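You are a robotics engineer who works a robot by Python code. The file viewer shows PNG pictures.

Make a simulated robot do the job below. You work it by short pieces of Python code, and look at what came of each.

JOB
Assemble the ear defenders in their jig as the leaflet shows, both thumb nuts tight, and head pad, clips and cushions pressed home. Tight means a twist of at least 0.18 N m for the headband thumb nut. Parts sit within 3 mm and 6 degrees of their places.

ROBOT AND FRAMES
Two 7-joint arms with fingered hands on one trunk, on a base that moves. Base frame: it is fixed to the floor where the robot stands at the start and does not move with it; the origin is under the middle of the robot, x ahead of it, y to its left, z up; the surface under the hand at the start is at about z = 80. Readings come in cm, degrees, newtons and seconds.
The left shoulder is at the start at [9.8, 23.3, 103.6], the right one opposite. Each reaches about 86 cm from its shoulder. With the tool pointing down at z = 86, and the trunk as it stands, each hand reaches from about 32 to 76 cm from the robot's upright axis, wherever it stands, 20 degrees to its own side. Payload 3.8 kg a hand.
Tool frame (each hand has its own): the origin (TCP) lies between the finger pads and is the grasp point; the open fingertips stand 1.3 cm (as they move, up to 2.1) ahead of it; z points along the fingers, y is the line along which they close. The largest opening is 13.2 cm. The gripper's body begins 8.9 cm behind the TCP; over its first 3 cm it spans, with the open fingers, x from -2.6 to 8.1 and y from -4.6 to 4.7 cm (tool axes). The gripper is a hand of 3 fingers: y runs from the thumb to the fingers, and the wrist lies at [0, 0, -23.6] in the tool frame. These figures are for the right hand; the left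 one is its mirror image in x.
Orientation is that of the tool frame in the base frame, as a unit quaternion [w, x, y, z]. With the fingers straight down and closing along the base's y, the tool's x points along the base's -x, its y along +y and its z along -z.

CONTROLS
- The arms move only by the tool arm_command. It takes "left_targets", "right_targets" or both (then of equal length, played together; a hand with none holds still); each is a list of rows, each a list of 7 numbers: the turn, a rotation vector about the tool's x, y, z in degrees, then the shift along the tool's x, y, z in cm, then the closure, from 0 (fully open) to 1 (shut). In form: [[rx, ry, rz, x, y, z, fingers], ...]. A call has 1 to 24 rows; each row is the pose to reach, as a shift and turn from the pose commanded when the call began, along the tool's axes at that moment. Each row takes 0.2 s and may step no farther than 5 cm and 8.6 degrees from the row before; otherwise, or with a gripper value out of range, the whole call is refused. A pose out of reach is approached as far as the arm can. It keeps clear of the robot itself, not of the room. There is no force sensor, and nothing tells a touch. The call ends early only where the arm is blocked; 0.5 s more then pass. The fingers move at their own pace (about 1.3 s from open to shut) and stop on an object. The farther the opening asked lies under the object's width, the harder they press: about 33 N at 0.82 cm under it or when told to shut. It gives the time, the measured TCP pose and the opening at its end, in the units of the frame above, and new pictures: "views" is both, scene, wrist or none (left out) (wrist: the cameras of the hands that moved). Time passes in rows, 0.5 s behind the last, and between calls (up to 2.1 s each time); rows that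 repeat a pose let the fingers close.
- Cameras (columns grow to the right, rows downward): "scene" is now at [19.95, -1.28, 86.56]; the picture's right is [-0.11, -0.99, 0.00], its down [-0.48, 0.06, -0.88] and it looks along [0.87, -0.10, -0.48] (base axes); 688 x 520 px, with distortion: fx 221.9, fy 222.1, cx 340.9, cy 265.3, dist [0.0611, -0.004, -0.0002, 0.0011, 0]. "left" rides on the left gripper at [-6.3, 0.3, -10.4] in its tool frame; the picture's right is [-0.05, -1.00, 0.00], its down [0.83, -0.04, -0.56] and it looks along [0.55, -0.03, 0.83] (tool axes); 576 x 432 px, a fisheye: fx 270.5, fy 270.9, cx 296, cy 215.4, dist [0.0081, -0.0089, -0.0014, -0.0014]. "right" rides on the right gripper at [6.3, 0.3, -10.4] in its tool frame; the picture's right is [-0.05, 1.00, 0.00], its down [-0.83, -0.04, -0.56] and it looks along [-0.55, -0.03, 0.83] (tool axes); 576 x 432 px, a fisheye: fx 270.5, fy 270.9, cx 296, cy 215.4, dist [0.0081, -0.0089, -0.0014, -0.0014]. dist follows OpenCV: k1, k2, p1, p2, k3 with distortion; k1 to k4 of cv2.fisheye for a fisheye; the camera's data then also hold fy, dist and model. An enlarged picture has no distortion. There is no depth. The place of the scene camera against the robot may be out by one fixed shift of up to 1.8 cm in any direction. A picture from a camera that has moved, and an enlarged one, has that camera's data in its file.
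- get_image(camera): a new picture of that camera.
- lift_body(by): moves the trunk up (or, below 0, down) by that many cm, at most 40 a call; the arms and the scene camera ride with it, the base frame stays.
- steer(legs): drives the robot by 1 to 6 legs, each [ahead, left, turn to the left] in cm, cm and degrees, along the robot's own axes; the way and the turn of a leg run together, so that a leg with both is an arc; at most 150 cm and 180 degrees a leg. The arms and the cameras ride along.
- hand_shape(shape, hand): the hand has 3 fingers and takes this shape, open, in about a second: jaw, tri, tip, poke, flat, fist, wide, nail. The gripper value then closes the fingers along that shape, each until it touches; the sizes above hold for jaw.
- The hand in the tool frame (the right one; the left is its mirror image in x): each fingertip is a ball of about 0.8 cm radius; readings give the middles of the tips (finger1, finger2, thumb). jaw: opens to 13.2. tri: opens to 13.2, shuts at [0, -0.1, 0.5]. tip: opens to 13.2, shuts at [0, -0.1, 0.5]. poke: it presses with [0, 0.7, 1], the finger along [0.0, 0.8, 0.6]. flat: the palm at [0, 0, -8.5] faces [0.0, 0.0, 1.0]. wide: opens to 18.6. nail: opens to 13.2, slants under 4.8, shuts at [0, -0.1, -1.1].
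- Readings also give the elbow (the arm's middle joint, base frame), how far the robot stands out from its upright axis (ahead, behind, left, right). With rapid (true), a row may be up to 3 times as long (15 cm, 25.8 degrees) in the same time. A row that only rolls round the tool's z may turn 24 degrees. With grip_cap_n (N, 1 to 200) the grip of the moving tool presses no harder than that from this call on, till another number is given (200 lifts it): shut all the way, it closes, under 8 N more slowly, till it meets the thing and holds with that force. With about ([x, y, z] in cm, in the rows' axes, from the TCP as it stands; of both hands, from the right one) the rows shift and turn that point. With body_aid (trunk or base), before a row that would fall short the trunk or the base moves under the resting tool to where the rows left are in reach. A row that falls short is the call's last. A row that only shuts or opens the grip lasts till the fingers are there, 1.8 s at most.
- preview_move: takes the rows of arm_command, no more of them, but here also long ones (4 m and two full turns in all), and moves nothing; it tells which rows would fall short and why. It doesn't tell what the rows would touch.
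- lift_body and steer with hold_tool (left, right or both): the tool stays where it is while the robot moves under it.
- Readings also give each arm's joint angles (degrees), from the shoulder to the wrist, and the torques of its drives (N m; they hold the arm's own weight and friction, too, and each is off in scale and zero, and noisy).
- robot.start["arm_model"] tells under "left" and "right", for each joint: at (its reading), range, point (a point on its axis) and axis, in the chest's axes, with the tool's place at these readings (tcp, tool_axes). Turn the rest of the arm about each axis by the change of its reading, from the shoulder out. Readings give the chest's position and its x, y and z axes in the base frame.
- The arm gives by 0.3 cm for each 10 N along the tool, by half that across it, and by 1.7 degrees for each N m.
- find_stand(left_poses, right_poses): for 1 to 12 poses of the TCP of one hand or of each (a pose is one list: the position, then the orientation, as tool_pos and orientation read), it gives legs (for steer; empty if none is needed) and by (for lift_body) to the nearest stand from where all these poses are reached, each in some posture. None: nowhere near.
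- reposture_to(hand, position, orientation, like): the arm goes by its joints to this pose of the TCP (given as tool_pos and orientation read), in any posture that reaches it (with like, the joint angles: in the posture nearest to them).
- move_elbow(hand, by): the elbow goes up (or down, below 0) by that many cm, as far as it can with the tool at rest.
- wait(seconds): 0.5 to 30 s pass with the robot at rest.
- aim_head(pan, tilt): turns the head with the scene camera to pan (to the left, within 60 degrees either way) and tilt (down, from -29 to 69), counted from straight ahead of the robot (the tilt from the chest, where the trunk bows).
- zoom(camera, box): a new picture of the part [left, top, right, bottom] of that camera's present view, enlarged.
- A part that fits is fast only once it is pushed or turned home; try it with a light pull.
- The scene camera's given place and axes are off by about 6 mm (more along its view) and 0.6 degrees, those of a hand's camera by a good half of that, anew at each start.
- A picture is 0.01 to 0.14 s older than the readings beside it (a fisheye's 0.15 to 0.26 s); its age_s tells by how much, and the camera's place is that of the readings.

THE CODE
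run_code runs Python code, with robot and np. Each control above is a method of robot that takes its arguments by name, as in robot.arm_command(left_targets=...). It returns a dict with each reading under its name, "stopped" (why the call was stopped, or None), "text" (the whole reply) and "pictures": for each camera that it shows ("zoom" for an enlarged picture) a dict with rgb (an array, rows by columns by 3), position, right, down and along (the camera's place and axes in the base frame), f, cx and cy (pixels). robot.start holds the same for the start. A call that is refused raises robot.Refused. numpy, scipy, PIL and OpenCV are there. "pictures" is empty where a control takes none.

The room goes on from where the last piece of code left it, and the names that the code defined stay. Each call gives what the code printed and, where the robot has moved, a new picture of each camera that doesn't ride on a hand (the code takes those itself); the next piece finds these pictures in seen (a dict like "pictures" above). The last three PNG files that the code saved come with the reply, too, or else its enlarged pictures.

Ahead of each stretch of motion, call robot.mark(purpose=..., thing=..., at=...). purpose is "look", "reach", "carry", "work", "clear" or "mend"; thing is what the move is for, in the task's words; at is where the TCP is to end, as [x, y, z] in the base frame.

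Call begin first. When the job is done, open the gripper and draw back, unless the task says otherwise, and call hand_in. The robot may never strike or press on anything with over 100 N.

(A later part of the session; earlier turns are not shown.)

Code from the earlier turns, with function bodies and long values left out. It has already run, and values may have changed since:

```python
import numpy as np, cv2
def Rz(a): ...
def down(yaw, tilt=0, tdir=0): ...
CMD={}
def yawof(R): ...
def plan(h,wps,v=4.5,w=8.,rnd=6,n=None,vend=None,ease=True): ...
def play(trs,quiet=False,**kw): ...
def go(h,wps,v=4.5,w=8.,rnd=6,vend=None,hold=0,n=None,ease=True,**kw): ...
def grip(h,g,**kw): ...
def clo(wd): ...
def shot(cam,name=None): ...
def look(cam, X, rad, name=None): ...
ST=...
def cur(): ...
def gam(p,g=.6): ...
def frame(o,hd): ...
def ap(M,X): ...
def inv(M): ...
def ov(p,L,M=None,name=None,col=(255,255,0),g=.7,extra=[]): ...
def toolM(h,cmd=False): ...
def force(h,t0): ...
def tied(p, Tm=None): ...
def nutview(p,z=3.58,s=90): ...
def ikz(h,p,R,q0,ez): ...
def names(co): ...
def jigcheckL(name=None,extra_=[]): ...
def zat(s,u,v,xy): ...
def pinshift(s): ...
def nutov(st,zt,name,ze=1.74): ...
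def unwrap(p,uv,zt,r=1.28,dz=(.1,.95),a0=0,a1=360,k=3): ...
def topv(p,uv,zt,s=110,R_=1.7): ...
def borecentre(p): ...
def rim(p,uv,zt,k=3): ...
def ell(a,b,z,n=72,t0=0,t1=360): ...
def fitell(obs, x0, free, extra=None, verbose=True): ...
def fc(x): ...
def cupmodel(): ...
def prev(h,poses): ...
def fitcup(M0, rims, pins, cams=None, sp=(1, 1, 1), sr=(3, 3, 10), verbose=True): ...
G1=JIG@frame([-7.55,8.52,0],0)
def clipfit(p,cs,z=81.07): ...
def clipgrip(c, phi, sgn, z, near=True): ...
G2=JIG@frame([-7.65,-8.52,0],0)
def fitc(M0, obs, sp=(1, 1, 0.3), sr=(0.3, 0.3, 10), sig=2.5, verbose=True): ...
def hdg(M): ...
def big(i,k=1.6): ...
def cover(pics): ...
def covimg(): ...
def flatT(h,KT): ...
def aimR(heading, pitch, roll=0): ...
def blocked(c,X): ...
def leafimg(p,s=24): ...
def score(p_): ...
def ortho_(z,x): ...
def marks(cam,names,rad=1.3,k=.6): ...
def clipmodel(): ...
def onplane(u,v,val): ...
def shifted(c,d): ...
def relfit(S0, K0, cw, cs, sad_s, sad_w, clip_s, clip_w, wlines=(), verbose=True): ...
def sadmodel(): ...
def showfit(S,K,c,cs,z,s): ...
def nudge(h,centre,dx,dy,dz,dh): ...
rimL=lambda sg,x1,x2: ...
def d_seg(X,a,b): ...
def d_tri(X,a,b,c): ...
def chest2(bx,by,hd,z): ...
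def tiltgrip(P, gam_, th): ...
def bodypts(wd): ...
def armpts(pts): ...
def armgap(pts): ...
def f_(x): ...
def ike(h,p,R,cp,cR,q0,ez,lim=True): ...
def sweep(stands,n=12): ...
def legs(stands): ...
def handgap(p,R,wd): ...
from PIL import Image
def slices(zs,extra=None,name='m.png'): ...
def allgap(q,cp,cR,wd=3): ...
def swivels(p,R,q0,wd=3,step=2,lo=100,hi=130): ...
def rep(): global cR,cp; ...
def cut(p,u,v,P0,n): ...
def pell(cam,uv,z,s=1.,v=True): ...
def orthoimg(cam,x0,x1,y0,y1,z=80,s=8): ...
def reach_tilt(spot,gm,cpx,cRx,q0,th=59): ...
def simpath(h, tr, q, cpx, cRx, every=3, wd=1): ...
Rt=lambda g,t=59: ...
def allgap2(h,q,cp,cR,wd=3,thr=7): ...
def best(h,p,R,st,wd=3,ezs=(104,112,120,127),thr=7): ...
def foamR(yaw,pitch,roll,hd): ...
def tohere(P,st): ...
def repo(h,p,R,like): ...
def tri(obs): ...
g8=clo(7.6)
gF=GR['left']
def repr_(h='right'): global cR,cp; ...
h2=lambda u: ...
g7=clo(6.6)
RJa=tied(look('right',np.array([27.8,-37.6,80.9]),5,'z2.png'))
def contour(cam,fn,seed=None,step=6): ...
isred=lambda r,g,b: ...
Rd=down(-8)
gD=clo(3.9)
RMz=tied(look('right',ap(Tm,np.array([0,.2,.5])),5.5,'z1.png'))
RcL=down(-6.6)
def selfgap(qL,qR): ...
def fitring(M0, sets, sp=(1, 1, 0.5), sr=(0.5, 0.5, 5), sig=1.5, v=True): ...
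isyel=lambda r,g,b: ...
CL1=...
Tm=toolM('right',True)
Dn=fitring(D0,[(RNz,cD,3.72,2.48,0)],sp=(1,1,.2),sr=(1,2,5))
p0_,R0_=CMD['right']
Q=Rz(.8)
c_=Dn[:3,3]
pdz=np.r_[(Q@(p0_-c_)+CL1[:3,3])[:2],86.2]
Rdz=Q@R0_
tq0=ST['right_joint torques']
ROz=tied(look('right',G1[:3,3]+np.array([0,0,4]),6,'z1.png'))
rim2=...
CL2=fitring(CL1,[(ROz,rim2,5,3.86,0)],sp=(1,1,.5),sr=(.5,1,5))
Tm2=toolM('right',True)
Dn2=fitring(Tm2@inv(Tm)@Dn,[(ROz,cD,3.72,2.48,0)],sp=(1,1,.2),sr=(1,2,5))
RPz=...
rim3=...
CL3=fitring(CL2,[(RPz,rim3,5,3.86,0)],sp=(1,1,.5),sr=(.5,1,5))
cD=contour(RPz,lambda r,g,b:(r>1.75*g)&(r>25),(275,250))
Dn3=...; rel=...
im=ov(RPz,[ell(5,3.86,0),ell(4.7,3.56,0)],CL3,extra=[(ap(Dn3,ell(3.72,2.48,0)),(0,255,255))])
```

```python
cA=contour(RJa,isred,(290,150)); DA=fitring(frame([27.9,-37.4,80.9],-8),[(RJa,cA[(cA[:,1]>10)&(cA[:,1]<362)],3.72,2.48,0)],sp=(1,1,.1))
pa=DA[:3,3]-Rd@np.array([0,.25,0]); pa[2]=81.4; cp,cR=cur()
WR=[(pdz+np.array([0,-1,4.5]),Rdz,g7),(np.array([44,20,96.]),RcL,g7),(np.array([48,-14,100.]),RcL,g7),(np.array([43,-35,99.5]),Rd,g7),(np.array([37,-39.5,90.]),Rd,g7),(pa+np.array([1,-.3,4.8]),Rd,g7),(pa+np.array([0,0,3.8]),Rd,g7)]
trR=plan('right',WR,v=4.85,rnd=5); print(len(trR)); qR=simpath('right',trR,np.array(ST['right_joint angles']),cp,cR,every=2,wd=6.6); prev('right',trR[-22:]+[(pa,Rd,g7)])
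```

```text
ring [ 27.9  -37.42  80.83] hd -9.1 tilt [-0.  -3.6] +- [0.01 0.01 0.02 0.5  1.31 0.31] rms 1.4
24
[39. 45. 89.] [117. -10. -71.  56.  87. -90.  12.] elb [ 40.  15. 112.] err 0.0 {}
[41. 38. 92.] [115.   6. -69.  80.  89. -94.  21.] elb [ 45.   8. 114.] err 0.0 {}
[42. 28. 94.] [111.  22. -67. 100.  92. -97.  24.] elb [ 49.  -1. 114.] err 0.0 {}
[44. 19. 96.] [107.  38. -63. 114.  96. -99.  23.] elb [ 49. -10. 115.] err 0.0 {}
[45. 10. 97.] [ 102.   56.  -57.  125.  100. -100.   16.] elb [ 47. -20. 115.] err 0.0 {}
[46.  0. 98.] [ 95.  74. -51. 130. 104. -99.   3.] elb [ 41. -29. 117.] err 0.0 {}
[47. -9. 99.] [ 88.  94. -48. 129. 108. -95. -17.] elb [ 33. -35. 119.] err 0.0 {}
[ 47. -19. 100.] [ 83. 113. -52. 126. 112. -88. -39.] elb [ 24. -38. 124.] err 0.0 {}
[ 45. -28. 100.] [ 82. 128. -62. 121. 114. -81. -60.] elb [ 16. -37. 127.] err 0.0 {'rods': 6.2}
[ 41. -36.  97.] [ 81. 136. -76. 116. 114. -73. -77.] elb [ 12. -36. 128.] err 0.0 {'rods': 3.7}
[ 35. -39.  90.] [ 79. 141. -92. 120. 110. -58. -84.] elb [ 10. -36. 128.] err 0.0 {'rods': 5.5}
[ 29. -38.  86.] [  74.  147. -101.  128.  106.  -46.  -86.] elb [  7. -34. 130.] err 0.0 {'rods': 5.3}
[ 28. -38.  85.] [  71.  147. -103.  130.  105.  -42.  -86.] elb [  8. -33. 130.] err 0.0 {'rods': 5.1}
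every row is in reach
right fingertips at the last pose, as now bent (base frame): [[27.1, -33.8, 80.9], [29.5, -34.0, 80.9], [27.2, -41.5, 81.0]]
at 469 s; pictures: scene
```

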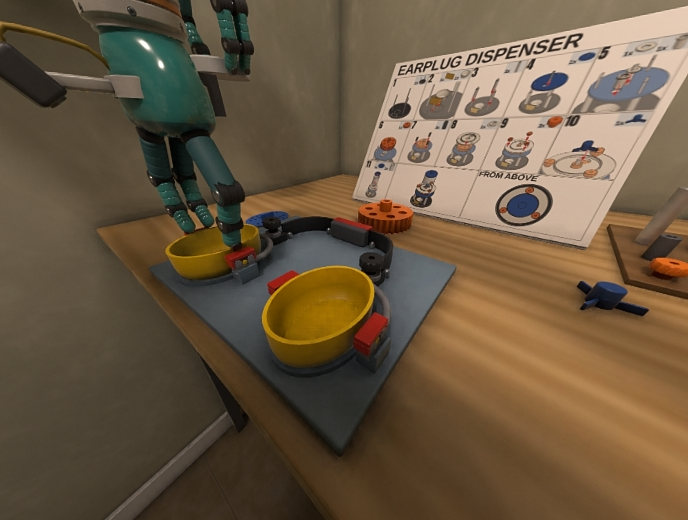

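```python
robot.mark(purpose='reach',thing='damper',at=pa.round(1).tolist())
play({'right':trR}); repr_()
RQz=tied(look('right',DA[:3,3],5.5,'z1.png'))
cA=contour(RQz,isred,(288,280)); DA2=fitring(DA,[(RQz,cA,3.72,2.48,0)],sp=(1,1,.15),sr=(.3,.3,5))
r_=shot('right'); Image.fromarray(r_['rgb']).resize((1152,864)).save('l.png')
```

```text
right [ 27.72 -37.64  85.12] yaw -7.9 z [ 0.004 -0.    -1.   ] w 6.48 | off [-0.15  0.02 -0.08] [-0.02 -0.23  0.09]
   q [68.7, 146.8, -102.2, 130.3, 106.0, -39.8, -87.2] tq [-1.32, 5.12, 5.44, -2.07, 0.23, -0.03, 0.11] elb [8.41, -33.28, 131.28]
   t 473.8 base [7.33, 14.68, 6.5] chest [9.88, 15.03, 112.39] out [56.4, 28.0, 57.1, 61.8] stopped None
   gaps {'rods': 5.2}
ring [ 27.83 -37.28  80.51] hd -10.0 tilt [-0.   3.9] +- [0.01 0.01 0.03 0.3  0.55 0.27] rms 7.8
at 474 s; pictures: scene, z1.png, l.png
```

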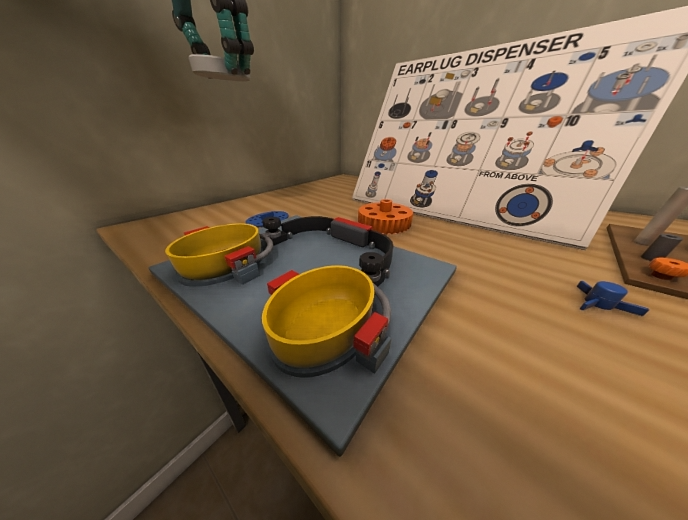

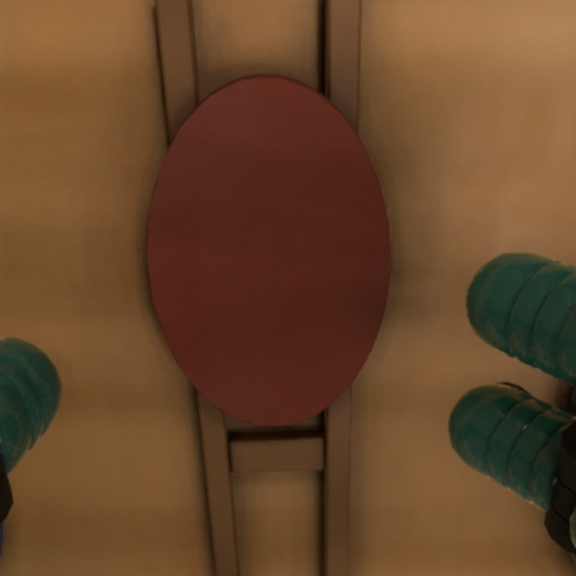

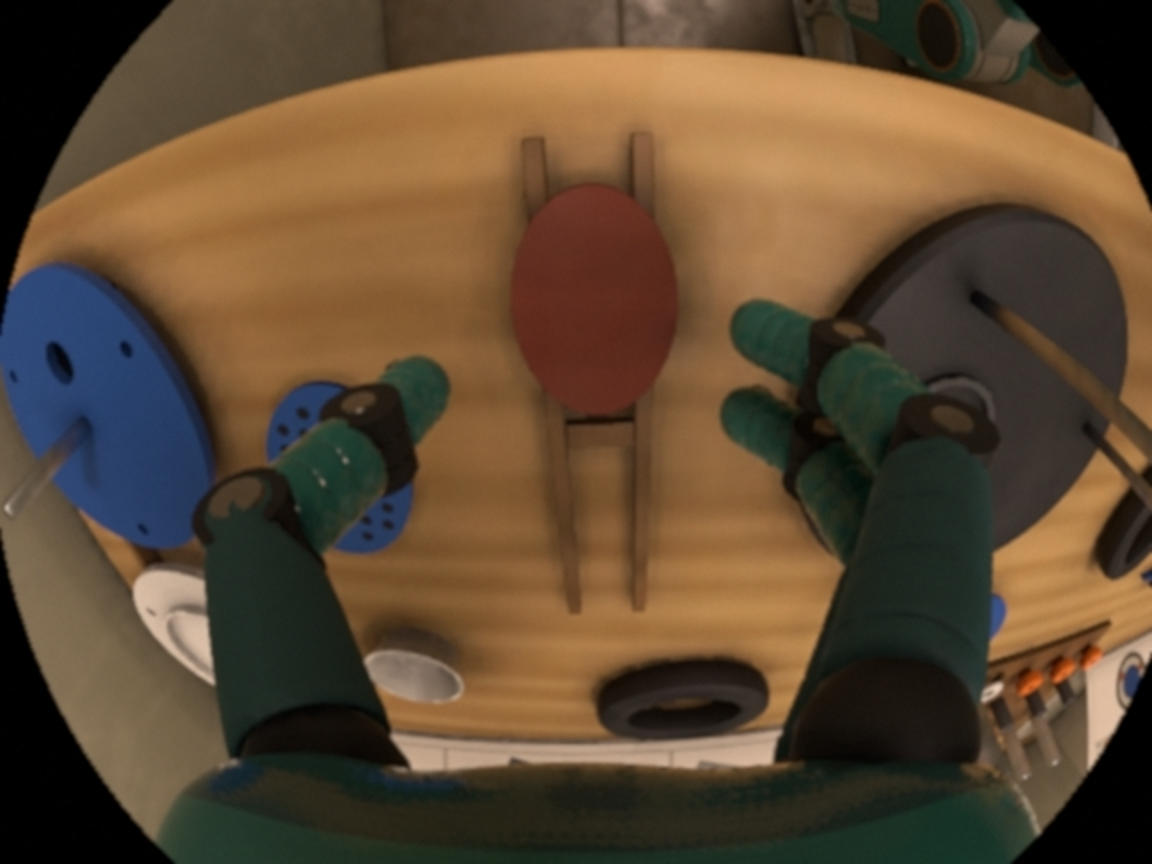

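```python
uvA=[(268,73),(232,81),(198,105),(168,150),(151,205),(147,255),(155,312),(178,365),(212,405),(245,423),(272,427),(305,421),(340,397),(370,352),(387,295),(390,245),(381,185),(358,132),(325,95),(298,79)]
DA2=fitring(DA,[(RQz,uvA,3.72,2.48,0)],sp=(1,1,.15),sr=(.3,.3,5))
RQ2=tied(look('right',DA[:3,3],5.5)); print(np.abs(RQ2['rgb'].astype(int)-RQz['rgb']).mean())
im=ov(RQ2,[ell(3.72,2.48,0)],DA2); Image.fromarray(im).save('z1.png')
```

```text
ring [ 27.71 -37.26  80.67] hd -9.0 tilt [-0.   0.2] +- [0.01 0.01 0.05 0.3  0.38 0.52] rms 0.9
4.963287479102366
at 474 s; pictures: z1.png
```

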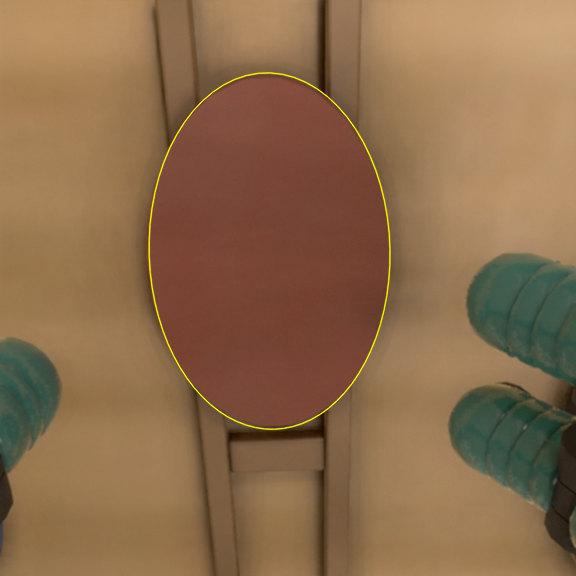

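```python
Ra=down(-8.6); pa=np.array([27.65,-37.25,81.36])-Ra@np.array([0,.27,0]); tq0=ST['right_joint torques']
go('right',[(pa+np.array([0,0,1.5]),Ra,g7),(pa,Ra,g7)],v=1.5,rnd=1,hold=1); force('right',tq0)
off=np.array(ST['right_tool_pos'])-pa; print(off)
assert .03<off[2]<.4
grip('right',gD,grip_cap_n=6); print(ST['right_fingertips']); assert 4.2<ST['right_gripper_width']<4.9
robot.mark(purpose='carry',thing='damper',at=[37.1,29.,86.2])
go('right',[(pa+np.array([0,0,1.]),Ra,gD),(pa+np.array([1.5,-.5,4.]),Ra,gD)],v=1.4,rnd=1,hold=2); print(ST['right_fingertips'])
Tm=toolM('right',True); RRz=tied(look('right',ap(Tm,np.array([0,.2,.5])),5.5,'z1.png'))
```

```text
right [ 27.48 -37.4   81.38] yaw -8.4 z [ 0.004  0.002 -1.   ] w 6.48 | off [-0.13  0.12  0.02] [ 0.1  -0.24  0.22]
   q [66.3, 140.5, -106.5, 129.5, 99.7, -32.3, -80.9] tq [-0.29, 5.45, 3.95, -1.58, 0.13, -0.05, 0.1] elb [11.21, -34.63, 129.71]
   t 475.0 base [7.33, 14.68, 6.5] chest [9.88, 15.04, 112.39] out [56.4, 28.0, 57.1, 61.6] stopped None
   push on the world ~ [-0. -0. -5.] N; dtq [ 1.03  0.33 -1.49  0.49 -0.1  -0.02 -0.01]
[-0.12962546  0.11696422  0.02      ]
Traceback (most recent call last):
  File "code341", line 4, in <module>
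    assert .03<off[2]<.4
           ^^^^^^^^^^^^^
AssertionError
at 475 s; pictures: scene
```

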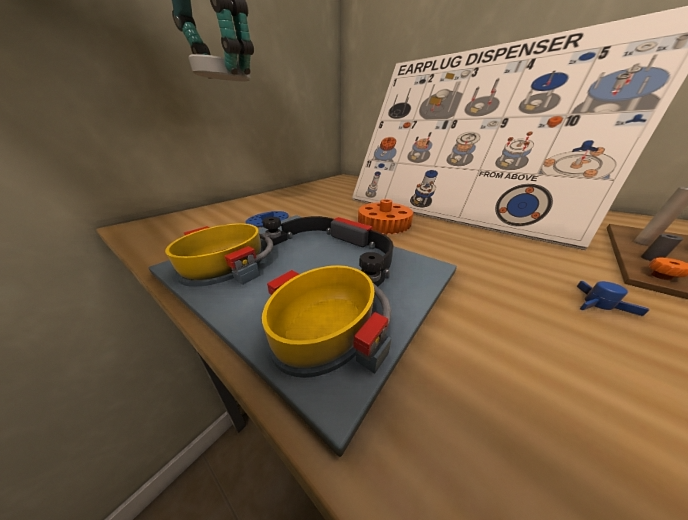

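```python
pa=pa+np.array([0,0,-.12]); go('right',[(pa,Ra,g7)],v=.5,quiet=True)
grip('right',gD,grip_cap_n=6); print(ST['right_fingertips']); assert 4.2<ST['right_gripper_width']<4.9
robot.mark(purpose='carry',thing='damper',at=[37.1,29.,86.2])
go('right',[(pa+np.array([0,0,1.]),Ra,gD),(pa+np.array([1.5,-.5,4.]),Ra,gD)],v=1.4,rnd=1,hold=2); print(ST['right_fingertips'])
Tm=toolM('right',True); RRz=tied(look('right',ap(Tm,np.array([0,.2,.5])),5.5,'z1.png'))
```

```text
right [ 27.66 -37.32  81.38] yaw -8.3 z [ 0.004  0.004 -1.   ] w 4.66 | off [0.05 0.2  0.14] [ 0.21 -0.25  0.34]
   q [66.5, 140.5, -106.6, 129.4, 100.1, -32.5, -81.3] tq [-1.93, 5.36, 3.87, -1.96, -0.41, 0.03, 0.13] elb [10.94, -34.77, 129.77]
   t 476.4 base [7.33, 14.68, 6.5] chest [9.88, 15.08, 112.39] out [56.4, 28.0, 57.1, 61.1] stopped None
[[1.18, 3.04, 0.39], [-1.23, 3.16, 0.52], [0.04, -3.21, 0.44]]
right [ 29.04 -37.97  85.37] yaw -8.3 z [ 0.004 -0.    -1.   ] w 4.39 | off [-0.07  0.05  0.13] [-0.02 -0.23  0.34]
   q [68.3, 145.0, -100.2, 128.6, 107.2, -40.7, -86.2] tq [-1.09, 4.94, 4.75, -1.7, -0.04, 0.06, 0.14] elb [9.21, -33.58, 130.76]
   t 478.1 base [7.33, 14.68, 6.5] chest [9.89, 15.03, 112.39] out [56.4, 28.0, 57.1, 61.8] stopped None
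[[1.18, 3.01, 0.42], [-1.19, 3.0, 0.59], [-0.08, -2.98, 0.4]]
at 478 s; pictures: scene, z1.png
```

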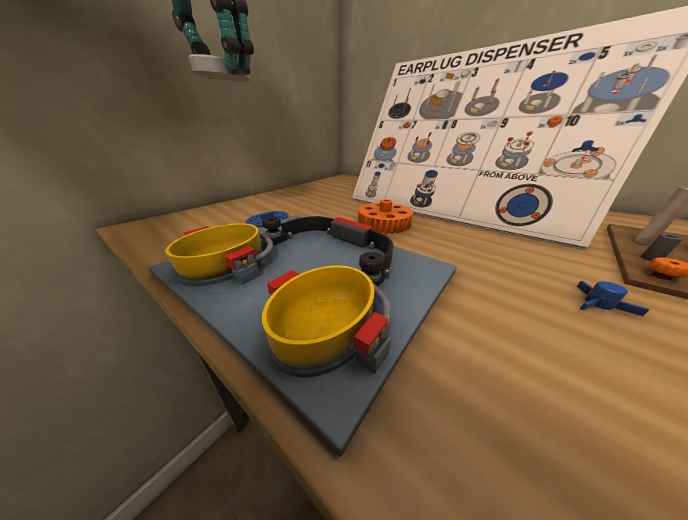

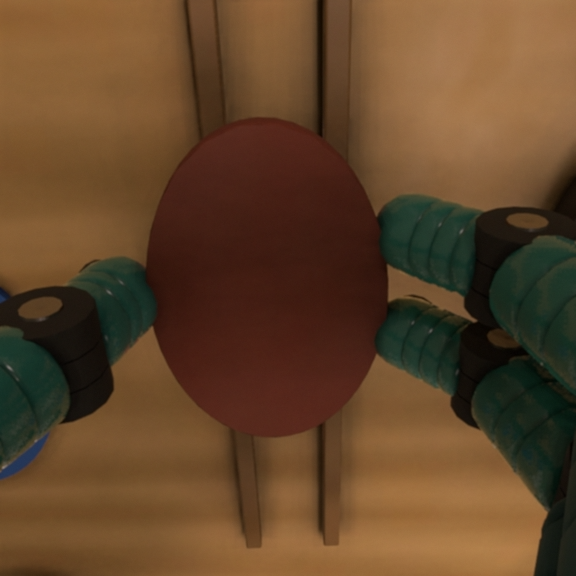

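```python
uv=[(262,122),(225,129),(190,155),(163,200),(148,255),(155,325),(176,375),(210,414),(245,433),(272,437),(305,431),(342,405),(370,365),(387,290),(378,215),(352,168),(320,138),(292,126)]
Dh=fitring(frame(ap(Tm,np.array([0,.2,.6])),-8.6),[(RRz,uv,3.72,2.48,0)],sp=(1,1,.3),sr=(4,10,5)); print((inv(Tm)@Dh)[:3,3].round(2))
TmB=toolM('right',True); RR2=tied(look('right',ap(Tm,np.array([0,.2,.5])),5.5)); Image.fromarray(np.hstack([gam(RMz,.6),gam(RR2,.6)])).save('z1.png')
```

```text
ring [ 29.54 -37.81  84.77] hd -9.2 tilt [-0.2  0.2] +- [0.03 0.04 0.07 3.75 0.89 1.8 ] rms 0.8
[-0.39  0.27  0.47]
at 478 s; pictures: z1.png
```

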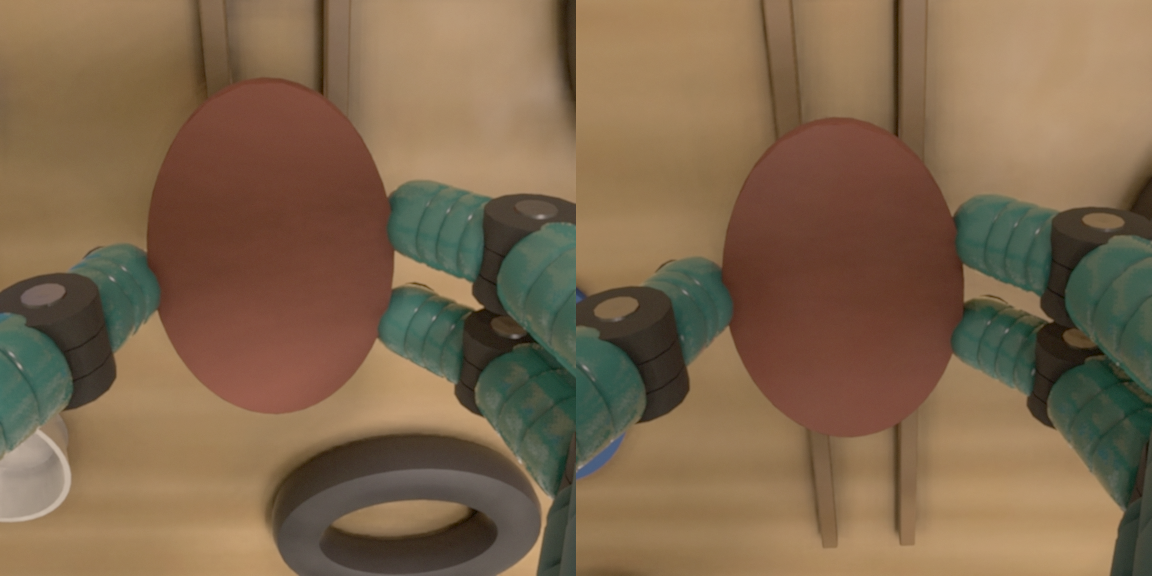

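```python
DT=inv(Tm)@Dh; Tg=frame([37.15,29.15,87.3],-6.6)@inv(frame([0,0,0],0)@DT); Rg=down(yawof(Tg[:3,:3])); pg=np.array([37.15,29.15,87.3])-Rg@DT[:3,3]; print(pg,yawof(Rg))
WR=[(np.array([37,-39.5,90.]),Ra,gD),(np.array([43,-35.5,100.]),Ra,gD),(np.array([48,-14,100.]),Rg,gD),(np.array([44,10,96.]),Rg,gD),(pg+np.array([.3,-2,3]),Rg,gD),(pg,Rg,gD)]
trR=plan('right',WR,v=4.6,rnd=5); print(len(trR)); cp,cR=cur(); qR=simpath('right',trR,np.array(ST['right_joint angles']),cp,cR,every=3,wd=5)
play({'right':(trR+[trR[-1]]*2)[:24] if len(trR)<=24 else trR}); repr_()
RSz=tied(look('right',G2[:3,3]+np.array([0,0,4]),7,'z1.png')); SSz=look('scene',G2[:3,3]+np.array([0,0,4.5]),7,'z2.png')
```

```text
[36.73018905 28.91856678 87.7708687 ] -5.968350585055073
22
[ 31. -38.  86.] [ 69. 144. -96. 126. 110. -44. -86.] elb [ 10. -34. 131.] err 0.0 {'rods': 6.3}
[ 40. -38.  95.] [ 72. 138. -76. 116. 117. -66. -81.] elb [ 12. -35. 130.] err 0.0 {'rods': 4.4}
[ 45. -28. 100.] [ 73. 129. -55. 120. 117. -79. -60.] elb [ 17. -37. 128.] err 0.0 {'rods': 6.4}
[ 47. -15. 100.] [ 80. 105. -43. 127. 110. -92. -30.] elb [ 28. -37. 121.] err 0.0 {}
[46. -2. 98.] [ 92.  78. -49. 132. 104. -99.  -0.] elb [ 40. -31. 116.] err 0.0 {}
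[43. 11. 96.] [ 100.   52.  -58.  127.   98. -100.   20.] elb [ 48. -18. 114.] err 0.0 {}
[39. 23. 92.] [105.  29. -66. 117.  90. -97.  33.] elb [ 49.  -5. 112.] err 0.0 {}
[37. 29. 88.] [105.  17. -72. 107.  84. -94.  34.] elb [ 48.   1. 110.] err 0.0 {}
right [36.58 28.94 87.71] yaw -5.6 z [ 0.  0. -1.] w 4.41 | off [-0.15  0.02 -0.06] [0.   0.   0.35]
   q [105.3, 16.9, -71.5, 107.2, 84.5, -94.2, 34.0] tq [17.33, 1.09, 8.7, 1.39, -0.01, 0.15, 0.14] elb [48.14, 1.4, 109.38]
   t 483.0 base [7.33, 14.68, 6.5] chest [10.01, 15.0, 112.16] out [56.4, 28.0, 57.1, 30.7] stopped None
   gaps {}
at 483 s; pictures: scene, z1.png, z2.png
```

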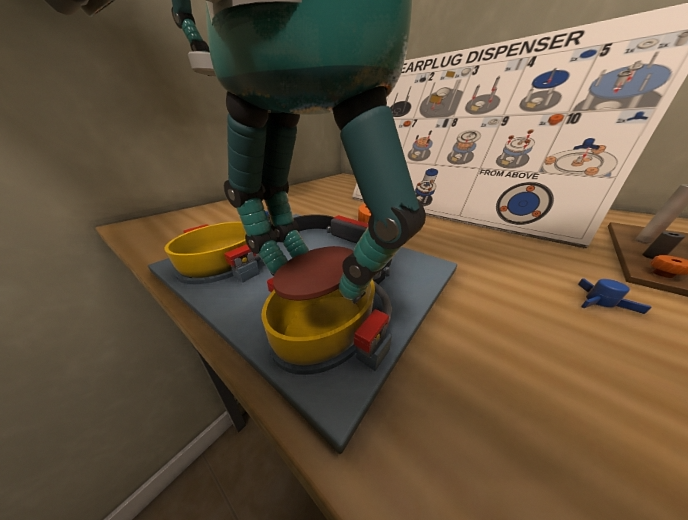

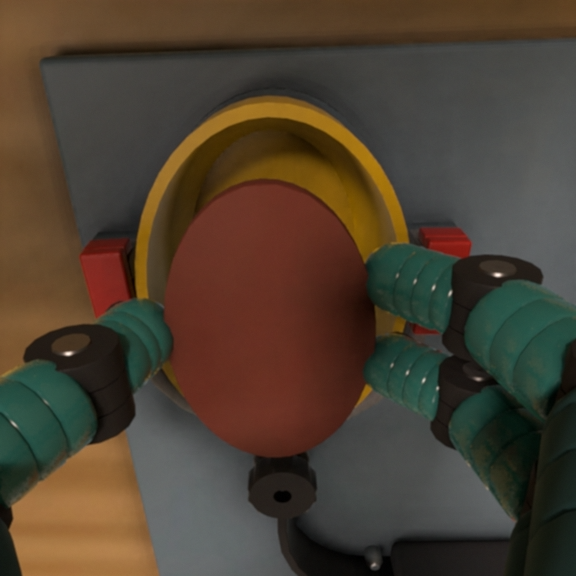

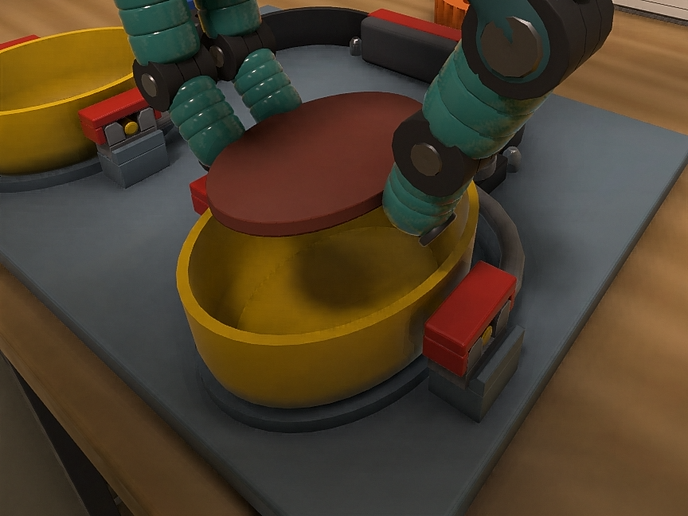

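```python
rimU=[(134,275),(137,232),(149,188),(172,147),(205,116),(240,99),(270,95),(302,100),(340,121),(375,158),(400,208),(409,242),(405,330),(137,298),(178,392)]
CR1=fitring(frame([37.15,29.15,84.7],-6.3),[(RSz,rimU,5,3.86,0)],sp=(1,1,.15),sr=(.5,.5,1))
Tm=toolM('right',True); uv=[(268,182),(235,188),(203,211),(178,252),(165,300),(185,398),(212,433),(245,453),(275,457),(308,450),(342,422),(375,320),(360,250),(330,208),(298,187)]
Dn=fitring(Tm@DT,[(RSz,uv,3.72,2.48,0)],sp=(1,1,.1),sr=(1,2,5)); rel=inv(CR1)@Dn; print(rel[:3,3].round(2),hdg(rel))
assert np.linalg.norm(rel[:2,3])<.8
p0_,R0_=CMD['right']; Q=Rz(-6.2-hdg(Dn)); pdz=np.r_[(Q@(p0_-Dn[:3,3])+CR1[:3,3])[:2],86.38]; Rdz=Q@R0_; tq0=ST['right_joint torques']
go('right',[(pdz,Rdz,gD)],v=.8,hold=2); force('right',tq0)
RTz=tied(look('right',G2[:3,3]+np.array([0,0,4]),6,'z1.png')); STz=look('scene',G2[:3,3]+np.array([0,0,3.5]),6,'z2.png')
```

```text
ring [37.26 29.18 84.62] hd -6.1 tilt [ 0.  -0.6] +- [0.02 0.03 0.09 0.5  0.97 0.88] rms 1.7
ring [37.19 29.13 87.32] hd -7.2 tilt [-0.   0.1] +- [0.03 0.02 0.06 1.   0.78 0.8 ] rms 0.4
[-0.04 -0.06  2.7 ] -1.0514478063110553
right [36.72 29.1  86.39] yaw -5.2 z [ 0.  0. -1.] w 4.41 | off [-0.09  0.14  0.01] [ 0.    0.   -0.16]
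   q [104.1, 16.6, -72.8, 106.9, 82.9, -93.2, 33.1] tq [18.32, 0.46, 8.51, 1.88, 0.06, -0.02, 0.14] elb [48.0, 1.24, 108.81]
   t 484.1 base [7.33, 14.68, 6.5] chest [10.01, 15.01, 112.16] out [56.4, 28.0, 57.1, 30.7] stopped None
   push on the world ~ [-0. -1.  1.] N; dtq [ 0.99 -0.63 -0.19  0.49  0.07 -0.17  0.  ]
at 484 s; pictures: scene, z1.png, z2.png
```

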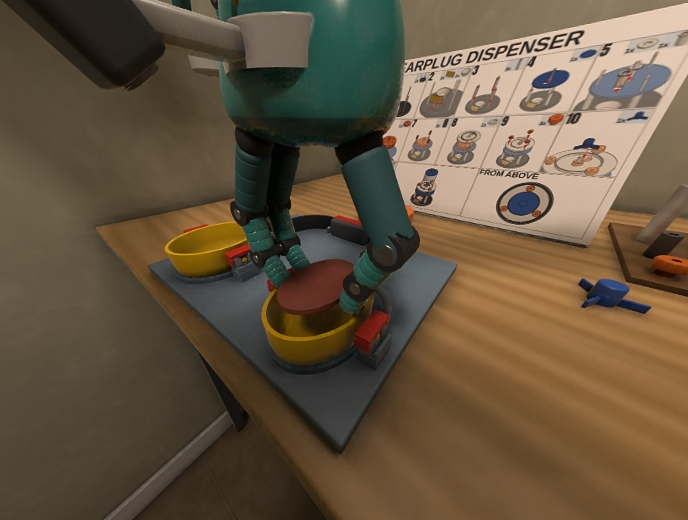

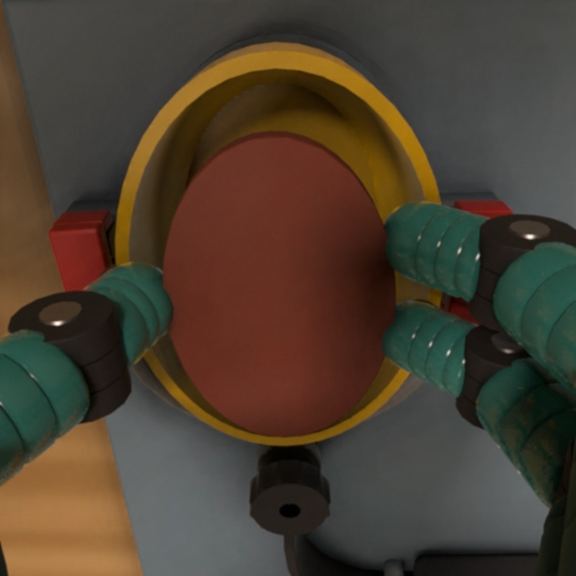

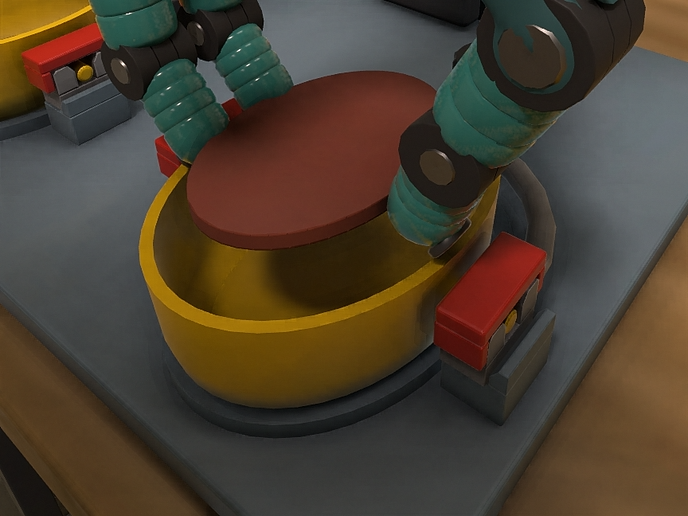

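```python
rim2=[(115,250),(119,200),(135,148),(165,100),(205,65),(245,47),(278,43),(315,50),(360,75),(402,118),(430,172),(439,200),(408,380),(372,417),(330,439),(285,446),(243,440),(203,423),(168,393),(145,360)]
CR2=fitring(CR1,[(RTz,rim2,5,3.86,0)],sp=(1,1,.5),sr=(.5,1,2))
Tm2=toolM('right',True); uv=[(275,135),(238,143),(200,170),(174,215),(163,262),(177,355),(205,398),(243,428),(283,437),(320,428),(358,397),(382,358),(395,290),(378,205),(345,162),(310,141)]
Dn2=fitring(Tm2@inv(Tm)@Dn,[(RTz,uv,3.72,2.48,0)],sp=(1,1,.2),sr=(1,2,5)); rel=inv(frame(CR2[:3,3],hdg(CR2)))@Dn2; print(rel[:3,3].round(2),hdg(rel))
if np.linalg.norm(rel[:2,3])<.22 and abs(hdg(rel))<3:
    grip('right',clo(6.0))
    RUz=tied(look('right',G2[:3,3]+np.array([0,0,2.5]),6,'z1.png')); SUz=look('scene',G2[:3,3]+np.array([0,0,3.]),6,'z2.png')
```

```text
ring [37.29 29.18 84.52] hd -5.2 tilt [ 0.  -3.6] +- [0.02 0.02 0.06 0.5  0.96 0.8 ] rms 1.2
ring [37.22 29.17 86.  ] hd -6.1 tilt [-0.   1.3] +- [0.03 0.02 0.07 1.   0.8  0.82] rms 0.7
[-0.07 -0.01  1.48] -0.8916071980892211
right [36.72 29.09 86.42] yaw -5.2 z [ 0.  0. -1.] w 5.94 | off [-0.09  0.13  0.04] [ 0.    0.   -0.16]
   q [104.1, 16.6, -72.8, 106.9, 82.9, -93.2, 33.1] tq [17.75, 0.82, 8.44, 1.51, 0.05, 0.06, 0.11] elb [48.11, 1.4, 108.96]
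   t 485.3 base [7.33, 14.68, 6.5] chest [10.01, 15.01, 112.16] out [56.4, 28.0, 57.1, 30.7] stopped None
at 485 s; pictures: scene, z1.png, z2.png
```

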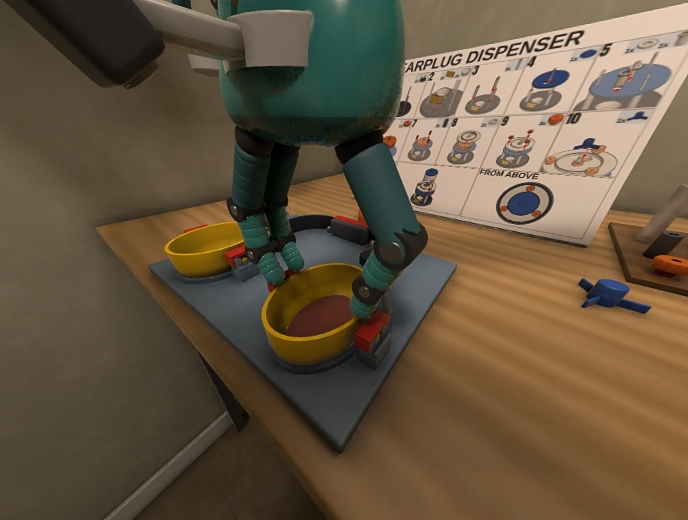

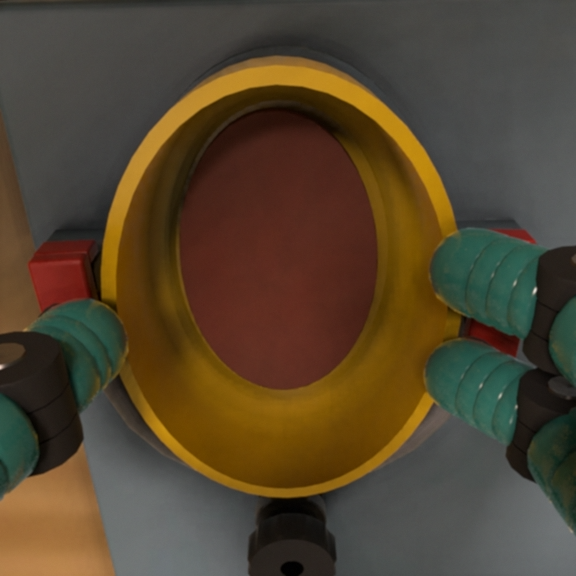

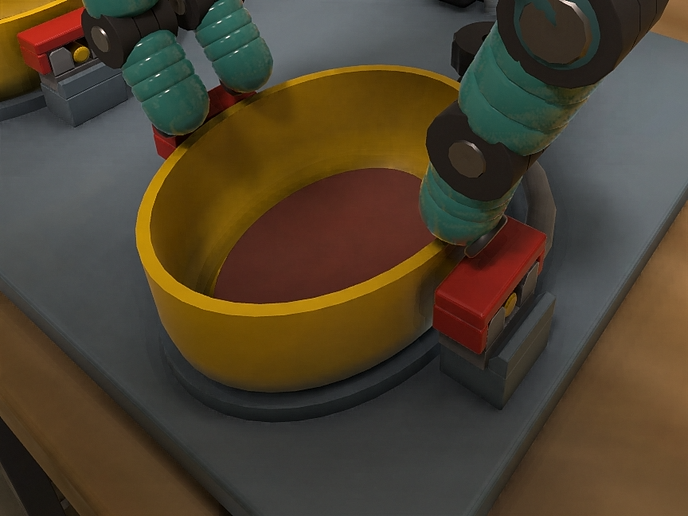

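```python
rim3=[(101,285),(104,228),(122,172),(155,120),(200,82),(245,61),(280,56),(318,62),(368,90),(415,140),(445,195),(457,228),(420,425),(382,465),(335,490),(285,498),(237,490),(193,468),(155,435),(128,396)]
CR3=fitring(CR2,[(RUz,rim3,5,3.86,0)],sp=(1,1,.5),sr=(.5,1,2))
uv=[(278,108),(243,116),(210,145),(187,190),(179,240),(186,295),(208,345),(242,378),(283,390),(320,379),(355,345),(374,295),(378,245),(368,192),(345,148),(312,117)]
Dn3=fitring(frame(CR3[:3,3]-np.array([0,0,2.8]),-6.5),[(RUz,uv,3.72,2.48,0)],sp=(1,1,.6),sr=(.3,.5,8)); rel=inv(frame(CR3[:3,3],hdg(CR3)))@Dn3; print(rel[:3,3].round(2),round(hdg(rel),1))
TmL=toolM('left',True); LQz=tied(look('left',ap(TmL,np.array([0,0,.3])),6,'z1.png')); SQz=look('scene',ap(TmL,np.array([0,0,.3])),6,'z2.png'); print(ST['left_fingertips'])
```

```text
ring [37.29 29.18 84.47] hd -5.4 tilt [-0. -0.] +- [0.02 0.02 0.05 0.49 0.7  0.76] rms 1.5
ring [37.25 29.13 81.78] hd -5.6 tilt [-0.  0.] +- [0.02 0.01 0.06 0.3  0.47 0.7 ] rms 0.4
[-0.04 -0.06 -2.7 ] -0.1
[[-1.2, 3.62, 0.48], [1.17, 3.53, 0.53], [0.02, -3.68, 0.43]]
at 485 s; pictures: z1.png, z2.png
```

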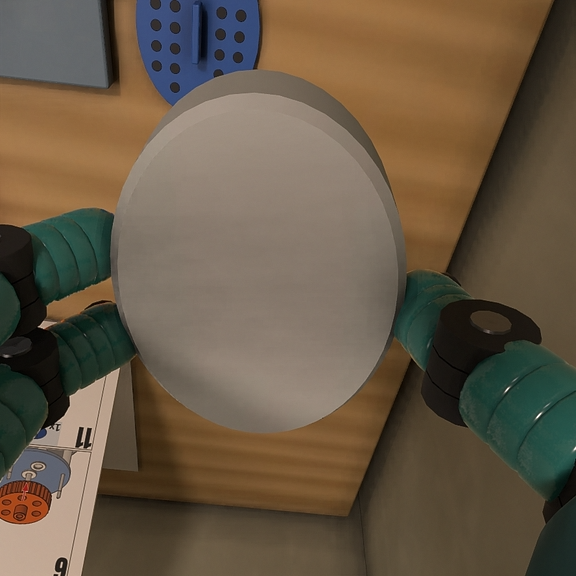

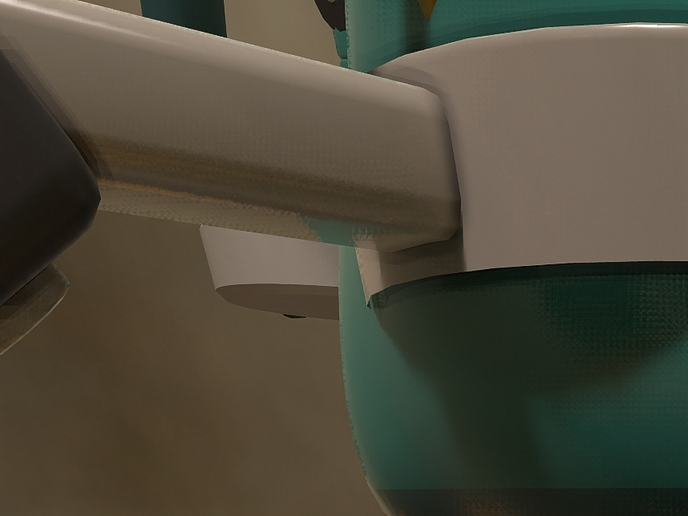

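```python
uvT=[(258,93),(215,103),(170,130),(133,175),(112,240),(114,295),(133,345),(170,392),(215,421),(265,432),(315,423),(360,392),(392,340),(406,275),(400,220),(375,165),(335,118),(295,98)]; uvB=[(258,70),(215,78),(180,98),(305,80),(345,108)]
FA,FB=4.37,3.13
F0=frame(ap(TmL,np.array([0,0,.1])),-3.7); Fh=fitring(F0,[(LQz,uvT,FA,FB,0),(LQz,uvB,FA,FB,-1.4)],sp=(1,1,.3),sr=(2,3,5)); FT=inv(TmL)@Fh; print(FT[:3,3].round(2),'tips in foam',ap(inv(FT),np.array(ST['left_fingertips'])).round(2))
print('bottom centre',ap(Fh,np.array([0,0,-1.4])).round(2))
Tg=frame([39.1,46.05,88.3],-6.4)@inv(FT); pLh,RLh=Tg[:3,3],Tg[:3,:3]; print(pLh,RLh[:,2],yawof(RLh))
cp,cR=cur()
WL=[(np.array([43,51,94.]),RLh,gF),(pLh,RLh,gF)]; trL=plan('left',WL,v=3.); qL=simpath('left',trL,np.array(ST['left_joint angles']),cp,cR,every=2,wd=6); prev('left',trL+[(pLh-np.array([0,0,2.5]),RLh,gF)])
F1=np.array([79.7,-24.1,81.15])
for pit,rol in((10,3),(12,3),(8,3)):
    R_=foamR(192.6,pit,rol,12.6); print(pit,rol,best('right',F1+np.array([0,0,.45]),R_,(cp,cR),7.6,ezs=(110,116)))
```

```text
ring [ 55.96  60.04 102.95] hd -0.6 tilt [-1.3 -0.5] +- [0.02 0.03 0.04 1.36 0.55 0.94] rms 1.5
[-0.05 -0.03  0.04] tips in foam [[-1.29 -3.59 -0.57]
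 [ 1.08 -3.63 -0.35]
 [ 0.31  3.63 -0.38]]
bottom centre [ 55.97  60.   101.55]
[39.13988289 46.00866974 88.34433633] [ 0.11042518 -0.01817526 -0.99371824] 170.53319890814566
[ 55.  59. 102.] [ 92.  88. -53.  93. -81.  96. 109.] elb [ 24.  68. 118.] err 0.0 {'lwall': 4.3}
[51. 56. 99.] [ 88.  94. -53. 107. -79.  90. 114.] elb [ 21.  69. 119.] err 0.0 {'lwall': 3.7}
[47. 54. 97.] [ 84.  99. -53. 119. -79.  84. 120.] elb [ 19.  70. 119.] err 0.0 {'lwall': 3.5}
[43. 51. 94.] [ 81. 101. -55. 130. -82.  79. 126.] elb [ 17.  70. 119.] err 0.0 {'lwall': 3.5}
[40. 48. 90.] [ 78.  99. -56. 138. -89.  76. 136.] elb [ 18.  70. 118.] err 0.0 {'lwall': 3.3}
[39. 46. 88.] [ 76.  96. -57. 142. -93.  75. 141.] elb [ 19.  70. 117.] err 0.0 {'lwall': 3.2}
every row is in reach
left fingertips at the last pose, as now bent (base frame): [[37.4, 42.6, 85.3], [39.8, 42.3, 85.5], [39.8, 49.6, 85.5]]
10 3 (1.8, [92.0, 59.0, -79.0, 36.0, 98.0, -69.0, 81.0], [46.0, -23.0, 110.0], {'back': 4.7, 'Rleaf': 1.8, 'tube': 4.5})
12 3 (1.6, [91.0, 61.0, -77.0, 41.0, 96.0, -67.0, 83.0], [45.0, -24.0, 110.0], {'back': 5.0, 'Rleaf': 1.6, 'tube': 4.1})
8 3 (2.1, [95.0, 55.0, -84.0, 29.0, 103.0, -70.0, 77.0], [47.0, -21.0, 110.0], {'back': 4.4, 'Rleaf': 2.1, 'tube': 4.9})
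at 485 s; pictures: scene
```

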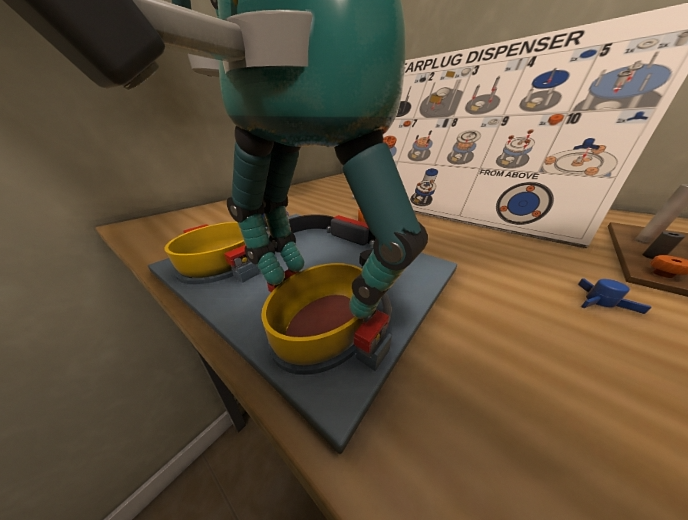

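```python
R1F=foamR(192.6,9,3,12.6); p1F=F1-R1F@np.array([0,.25,.45]); print(p1F)
WR=[(pdz+np.array([.5,-.5,4.]),Rdz,clo(6)),(np.array([50,12,95.]),down(-60),clo(6)),(np.array([66,-8,99.]),foamR(-125,4,1,12.6),clo(6.5)),(np.array([77.5,-18.5,94.]),R1F,g8),(p1F+np.array([-.3,1.5,5.5]),R1F,g8)]
trR=plan('right',WR,v=4.5,rnd=5); print(len(trR)); qR=simpath('right',trR,np.array(ST['right_joint angles']),cp,cR,every=1,wd=7.6); prev('right',trR[-23:]+[(p1F,R1F,g8)])
```

```text
[ 79.57176449 -23.84901046  81.58076665]
25
[37. 29. 89.] [106.  18. -71. 107.  86. -95.  33.] elb [ 48.   1. 110.] err 0.0 {}
[38. 27. 91.] [107.  21. -68. 109.  88. -96.  36.] elb [ 49.  -1. 111.] err 0.0 {}
[40. 25. 91.] [106.  26. -67. 111.  89. -97.  41.] elb [ 49.  -4. 111.] err 0.0 {}
[42. 22. 92.] [105.  31. -66. 113.  90. -98.  46.] elb [ 50.  -6. 112.] err 0.0 {}
[44. 20. 93.] [104.  36. -64. 114.  91. -98.  50.] elb [ 50.  -9. 112.] err 0.0 {}
[46. 18. 93.] [103.  41. -63. 115.  92. -99.  54.] elb [ 49. -12. 112.] err 0.0 {}
[47. 15. 94.] [102.  45. -62. 115.  93. -99.  58.] elb [ 49. -14. 113.] err 0.0 {}
[49. 13. 95.] [101.  49. -61. 115.  94. -99.  61.] elb [ 48. -16. 113.] err 0.0 {}
[51. 11. 95.] [101.  53. -60. 114.  95. -99.  64.] elb [ 48. -19. 114.] err 0.0 {}
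[53.  8. 96.] [100.  57. -59. 112.  95. -99.  67.] elb [ 47. -21. 114.] err 0.0 {}
[55.  6. 96.] [ 99.  61. -59. 111.  95. -99.  69.] elb [ 46. -23. 115.] err 0.0 {}
[57.  3. 97.] [ 98.  64. -58. 108.  95. -99.  72.] elb [ 45. -24. 115.] err 0.0 {}
[59.  1. 97.] [ 98.  67. -58. 105.  94. -99.  74.] elb [ 44. -25. 115.] err 0.0 {}
[61. -2. 98.] [ 98.  69. -58. 102.  94. -99.  76.] elb [ 44. -26. 116.] err 0.0 {}
[63. -4. 98.] [ 98.  71. -58.  98.  94. -99.  79.] elb [ 43. -27. 116.] err 0.0 {}
[65. -6. 98.] [ 98.  72. -58.  94.  93. -99.  81.] elb [ 43. -27. 116.] err 0.0 {}
[67. -8. 98.] [ 97.  72. -58.  89.  91. -98.  83.] elb [ 43. -28. 116.] err 0.0 {'tube': 6.7}
[ 69. -11.  98.] [ 97.  72. -59.  84.  90. -96.  86.] elb [ 43. -28. 116.] err 0.0 {'tube': 5.7}
[ 71. -12.  97.] [ 96.  71. -59.  79.  88. -94.  89.] elb [ 43. -28. 115.] err 0.0 {'tube': 5.1}
[ 73. -14.  96.] [ 96.  70. -60.  73.  87. -92.  91.] elb [ 43. -27. 115.] err 0.0 {'tube': 5.1, 'spacers': 6.6}
[ 75. -16.  95.] [ 96.  68. -60.  66.  85. -90.  94.] elb [ 44. -26. 115.] err 0.0 {'tube': 5.9, 'spacers': 6.0}
[ 77. -18.  94.] [ 95.  66. -61.  59.  84. -88.  97.] elb [ 44. -26. 114.] err 0.0 {'Rleaf': 6.4, 'tube': 7.0, 'spacers': 6.0}
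[ 78. -20.  91.] [ 94.  64. -61.  52.  83. -85.  92.] elb [ 45. -25. 113.] err 0.0 {'back': 6.5, 'Rleaf': 5.1, 'spacers': 5.8}
[ 79. -22.  88.] [ 92.  62. -61.  46.  83. -82.  89.] elb [ 45. -24. 112.] err 0.0 {'back': 5.7, 'Rleaf': 4.8, 'tube': 6.1, 'spacers': 6.1}
[ 79. -22.  87.] [ 91.  60. -61.  43.  83. -80.  86.] elb [ 46. -24. 111.] err 0.0 {'back': 5.2, 'Rleaf': 4.7, 'tube': 5.5, 'spacers': 6.8}
every row is in reach
right fingertips at the last pose, as now bent (base frame): [[81.5, -27.1, 81.6], [79.2, -27.8, 81.2], [78.7, -20.0, 81.1]]
at 485 s; pictures: scene
```

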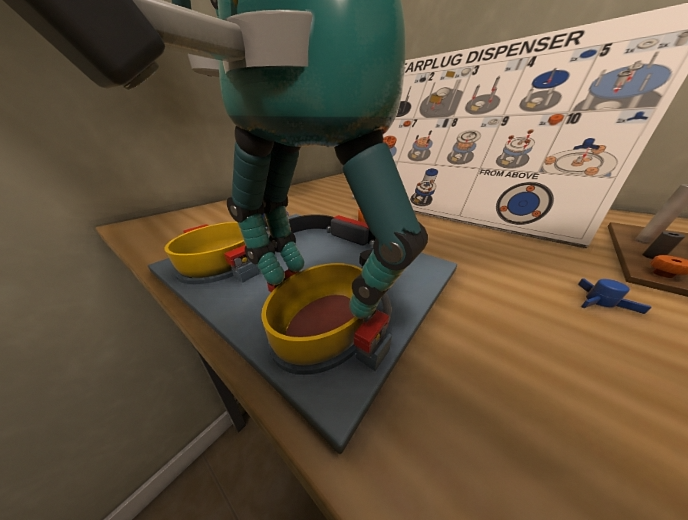

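```python
trR=plan('right',WR,v=4.7,w=8.45,rnd=5); n=len(trR); print(n); assert n<=24
trL=plan('left',WL,n=12); l0=(CMD['left'][0],CMD['left'][1],gF); trL=[l0]*7+trL; trL=trL+[trL[-1]]*(24-len(trL)); trR=trR+[trR[-1]]*(24-n)
robot.mark(purpose='reach',thing='foam',at=p1F.round(1).tolist())
play({'right':trR,'left':trL}); repr_(); repr_('left')
LRz=tied(look('left',G1[:3,3]+np.array([0,0,5]),7.5,'z1.png')); SRz=look('scene',G1[:3,3]+np.array([0,0,4.5]),7,'z2.png'); RVz=tied(look('right',F1,6.5,'z3.png'))
```

```text
24
right [ 79.15 -22.36  87.26] yaw -167.2 z [ 0.162 -0.016 -0.987] w 7.48 | off [-0.12 -0.01  0.18] [ 0.03  0.09 -0.04]
   q [90.2, 59.9, -59.0, 42.6, 81.4, -81.2, 86.0] tq [21.54, 5.27, 5.88, 0.82, -0.08, 0.11, 0.17] elb [45.58, -23.58, 110.68]
left [38.97 46.12 88.38] yaw 170.6 z [ 0.112 -0.021 -0.993] w 5.52 | off [-0.17  0.11  0.04] [-0.18 -0.12  0.04]
   q [74.1, 95.9, -55.5, 141.4, -93.1, 75.6, 141.2] tq [6.15, 6.93, 6.12, -0.63, -0.17, -0.08, -0.12] elb [19.14, 70.27, 116.94]
   t 490.7 base [7.33, 14.68, 6.5] chest [9.84, 15.02, 112.26] out [73.7, 28.0, 60.7, 52.3] stopped None
   gaps {'back': 5.4, 'Rleaf': 4.7, 'tube': 5.4, 'spacers': 6.8}
   gaps {'lwall': 3.2}
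at 491 s; pictures: scene, z1.png, z2.png, z3.png
```

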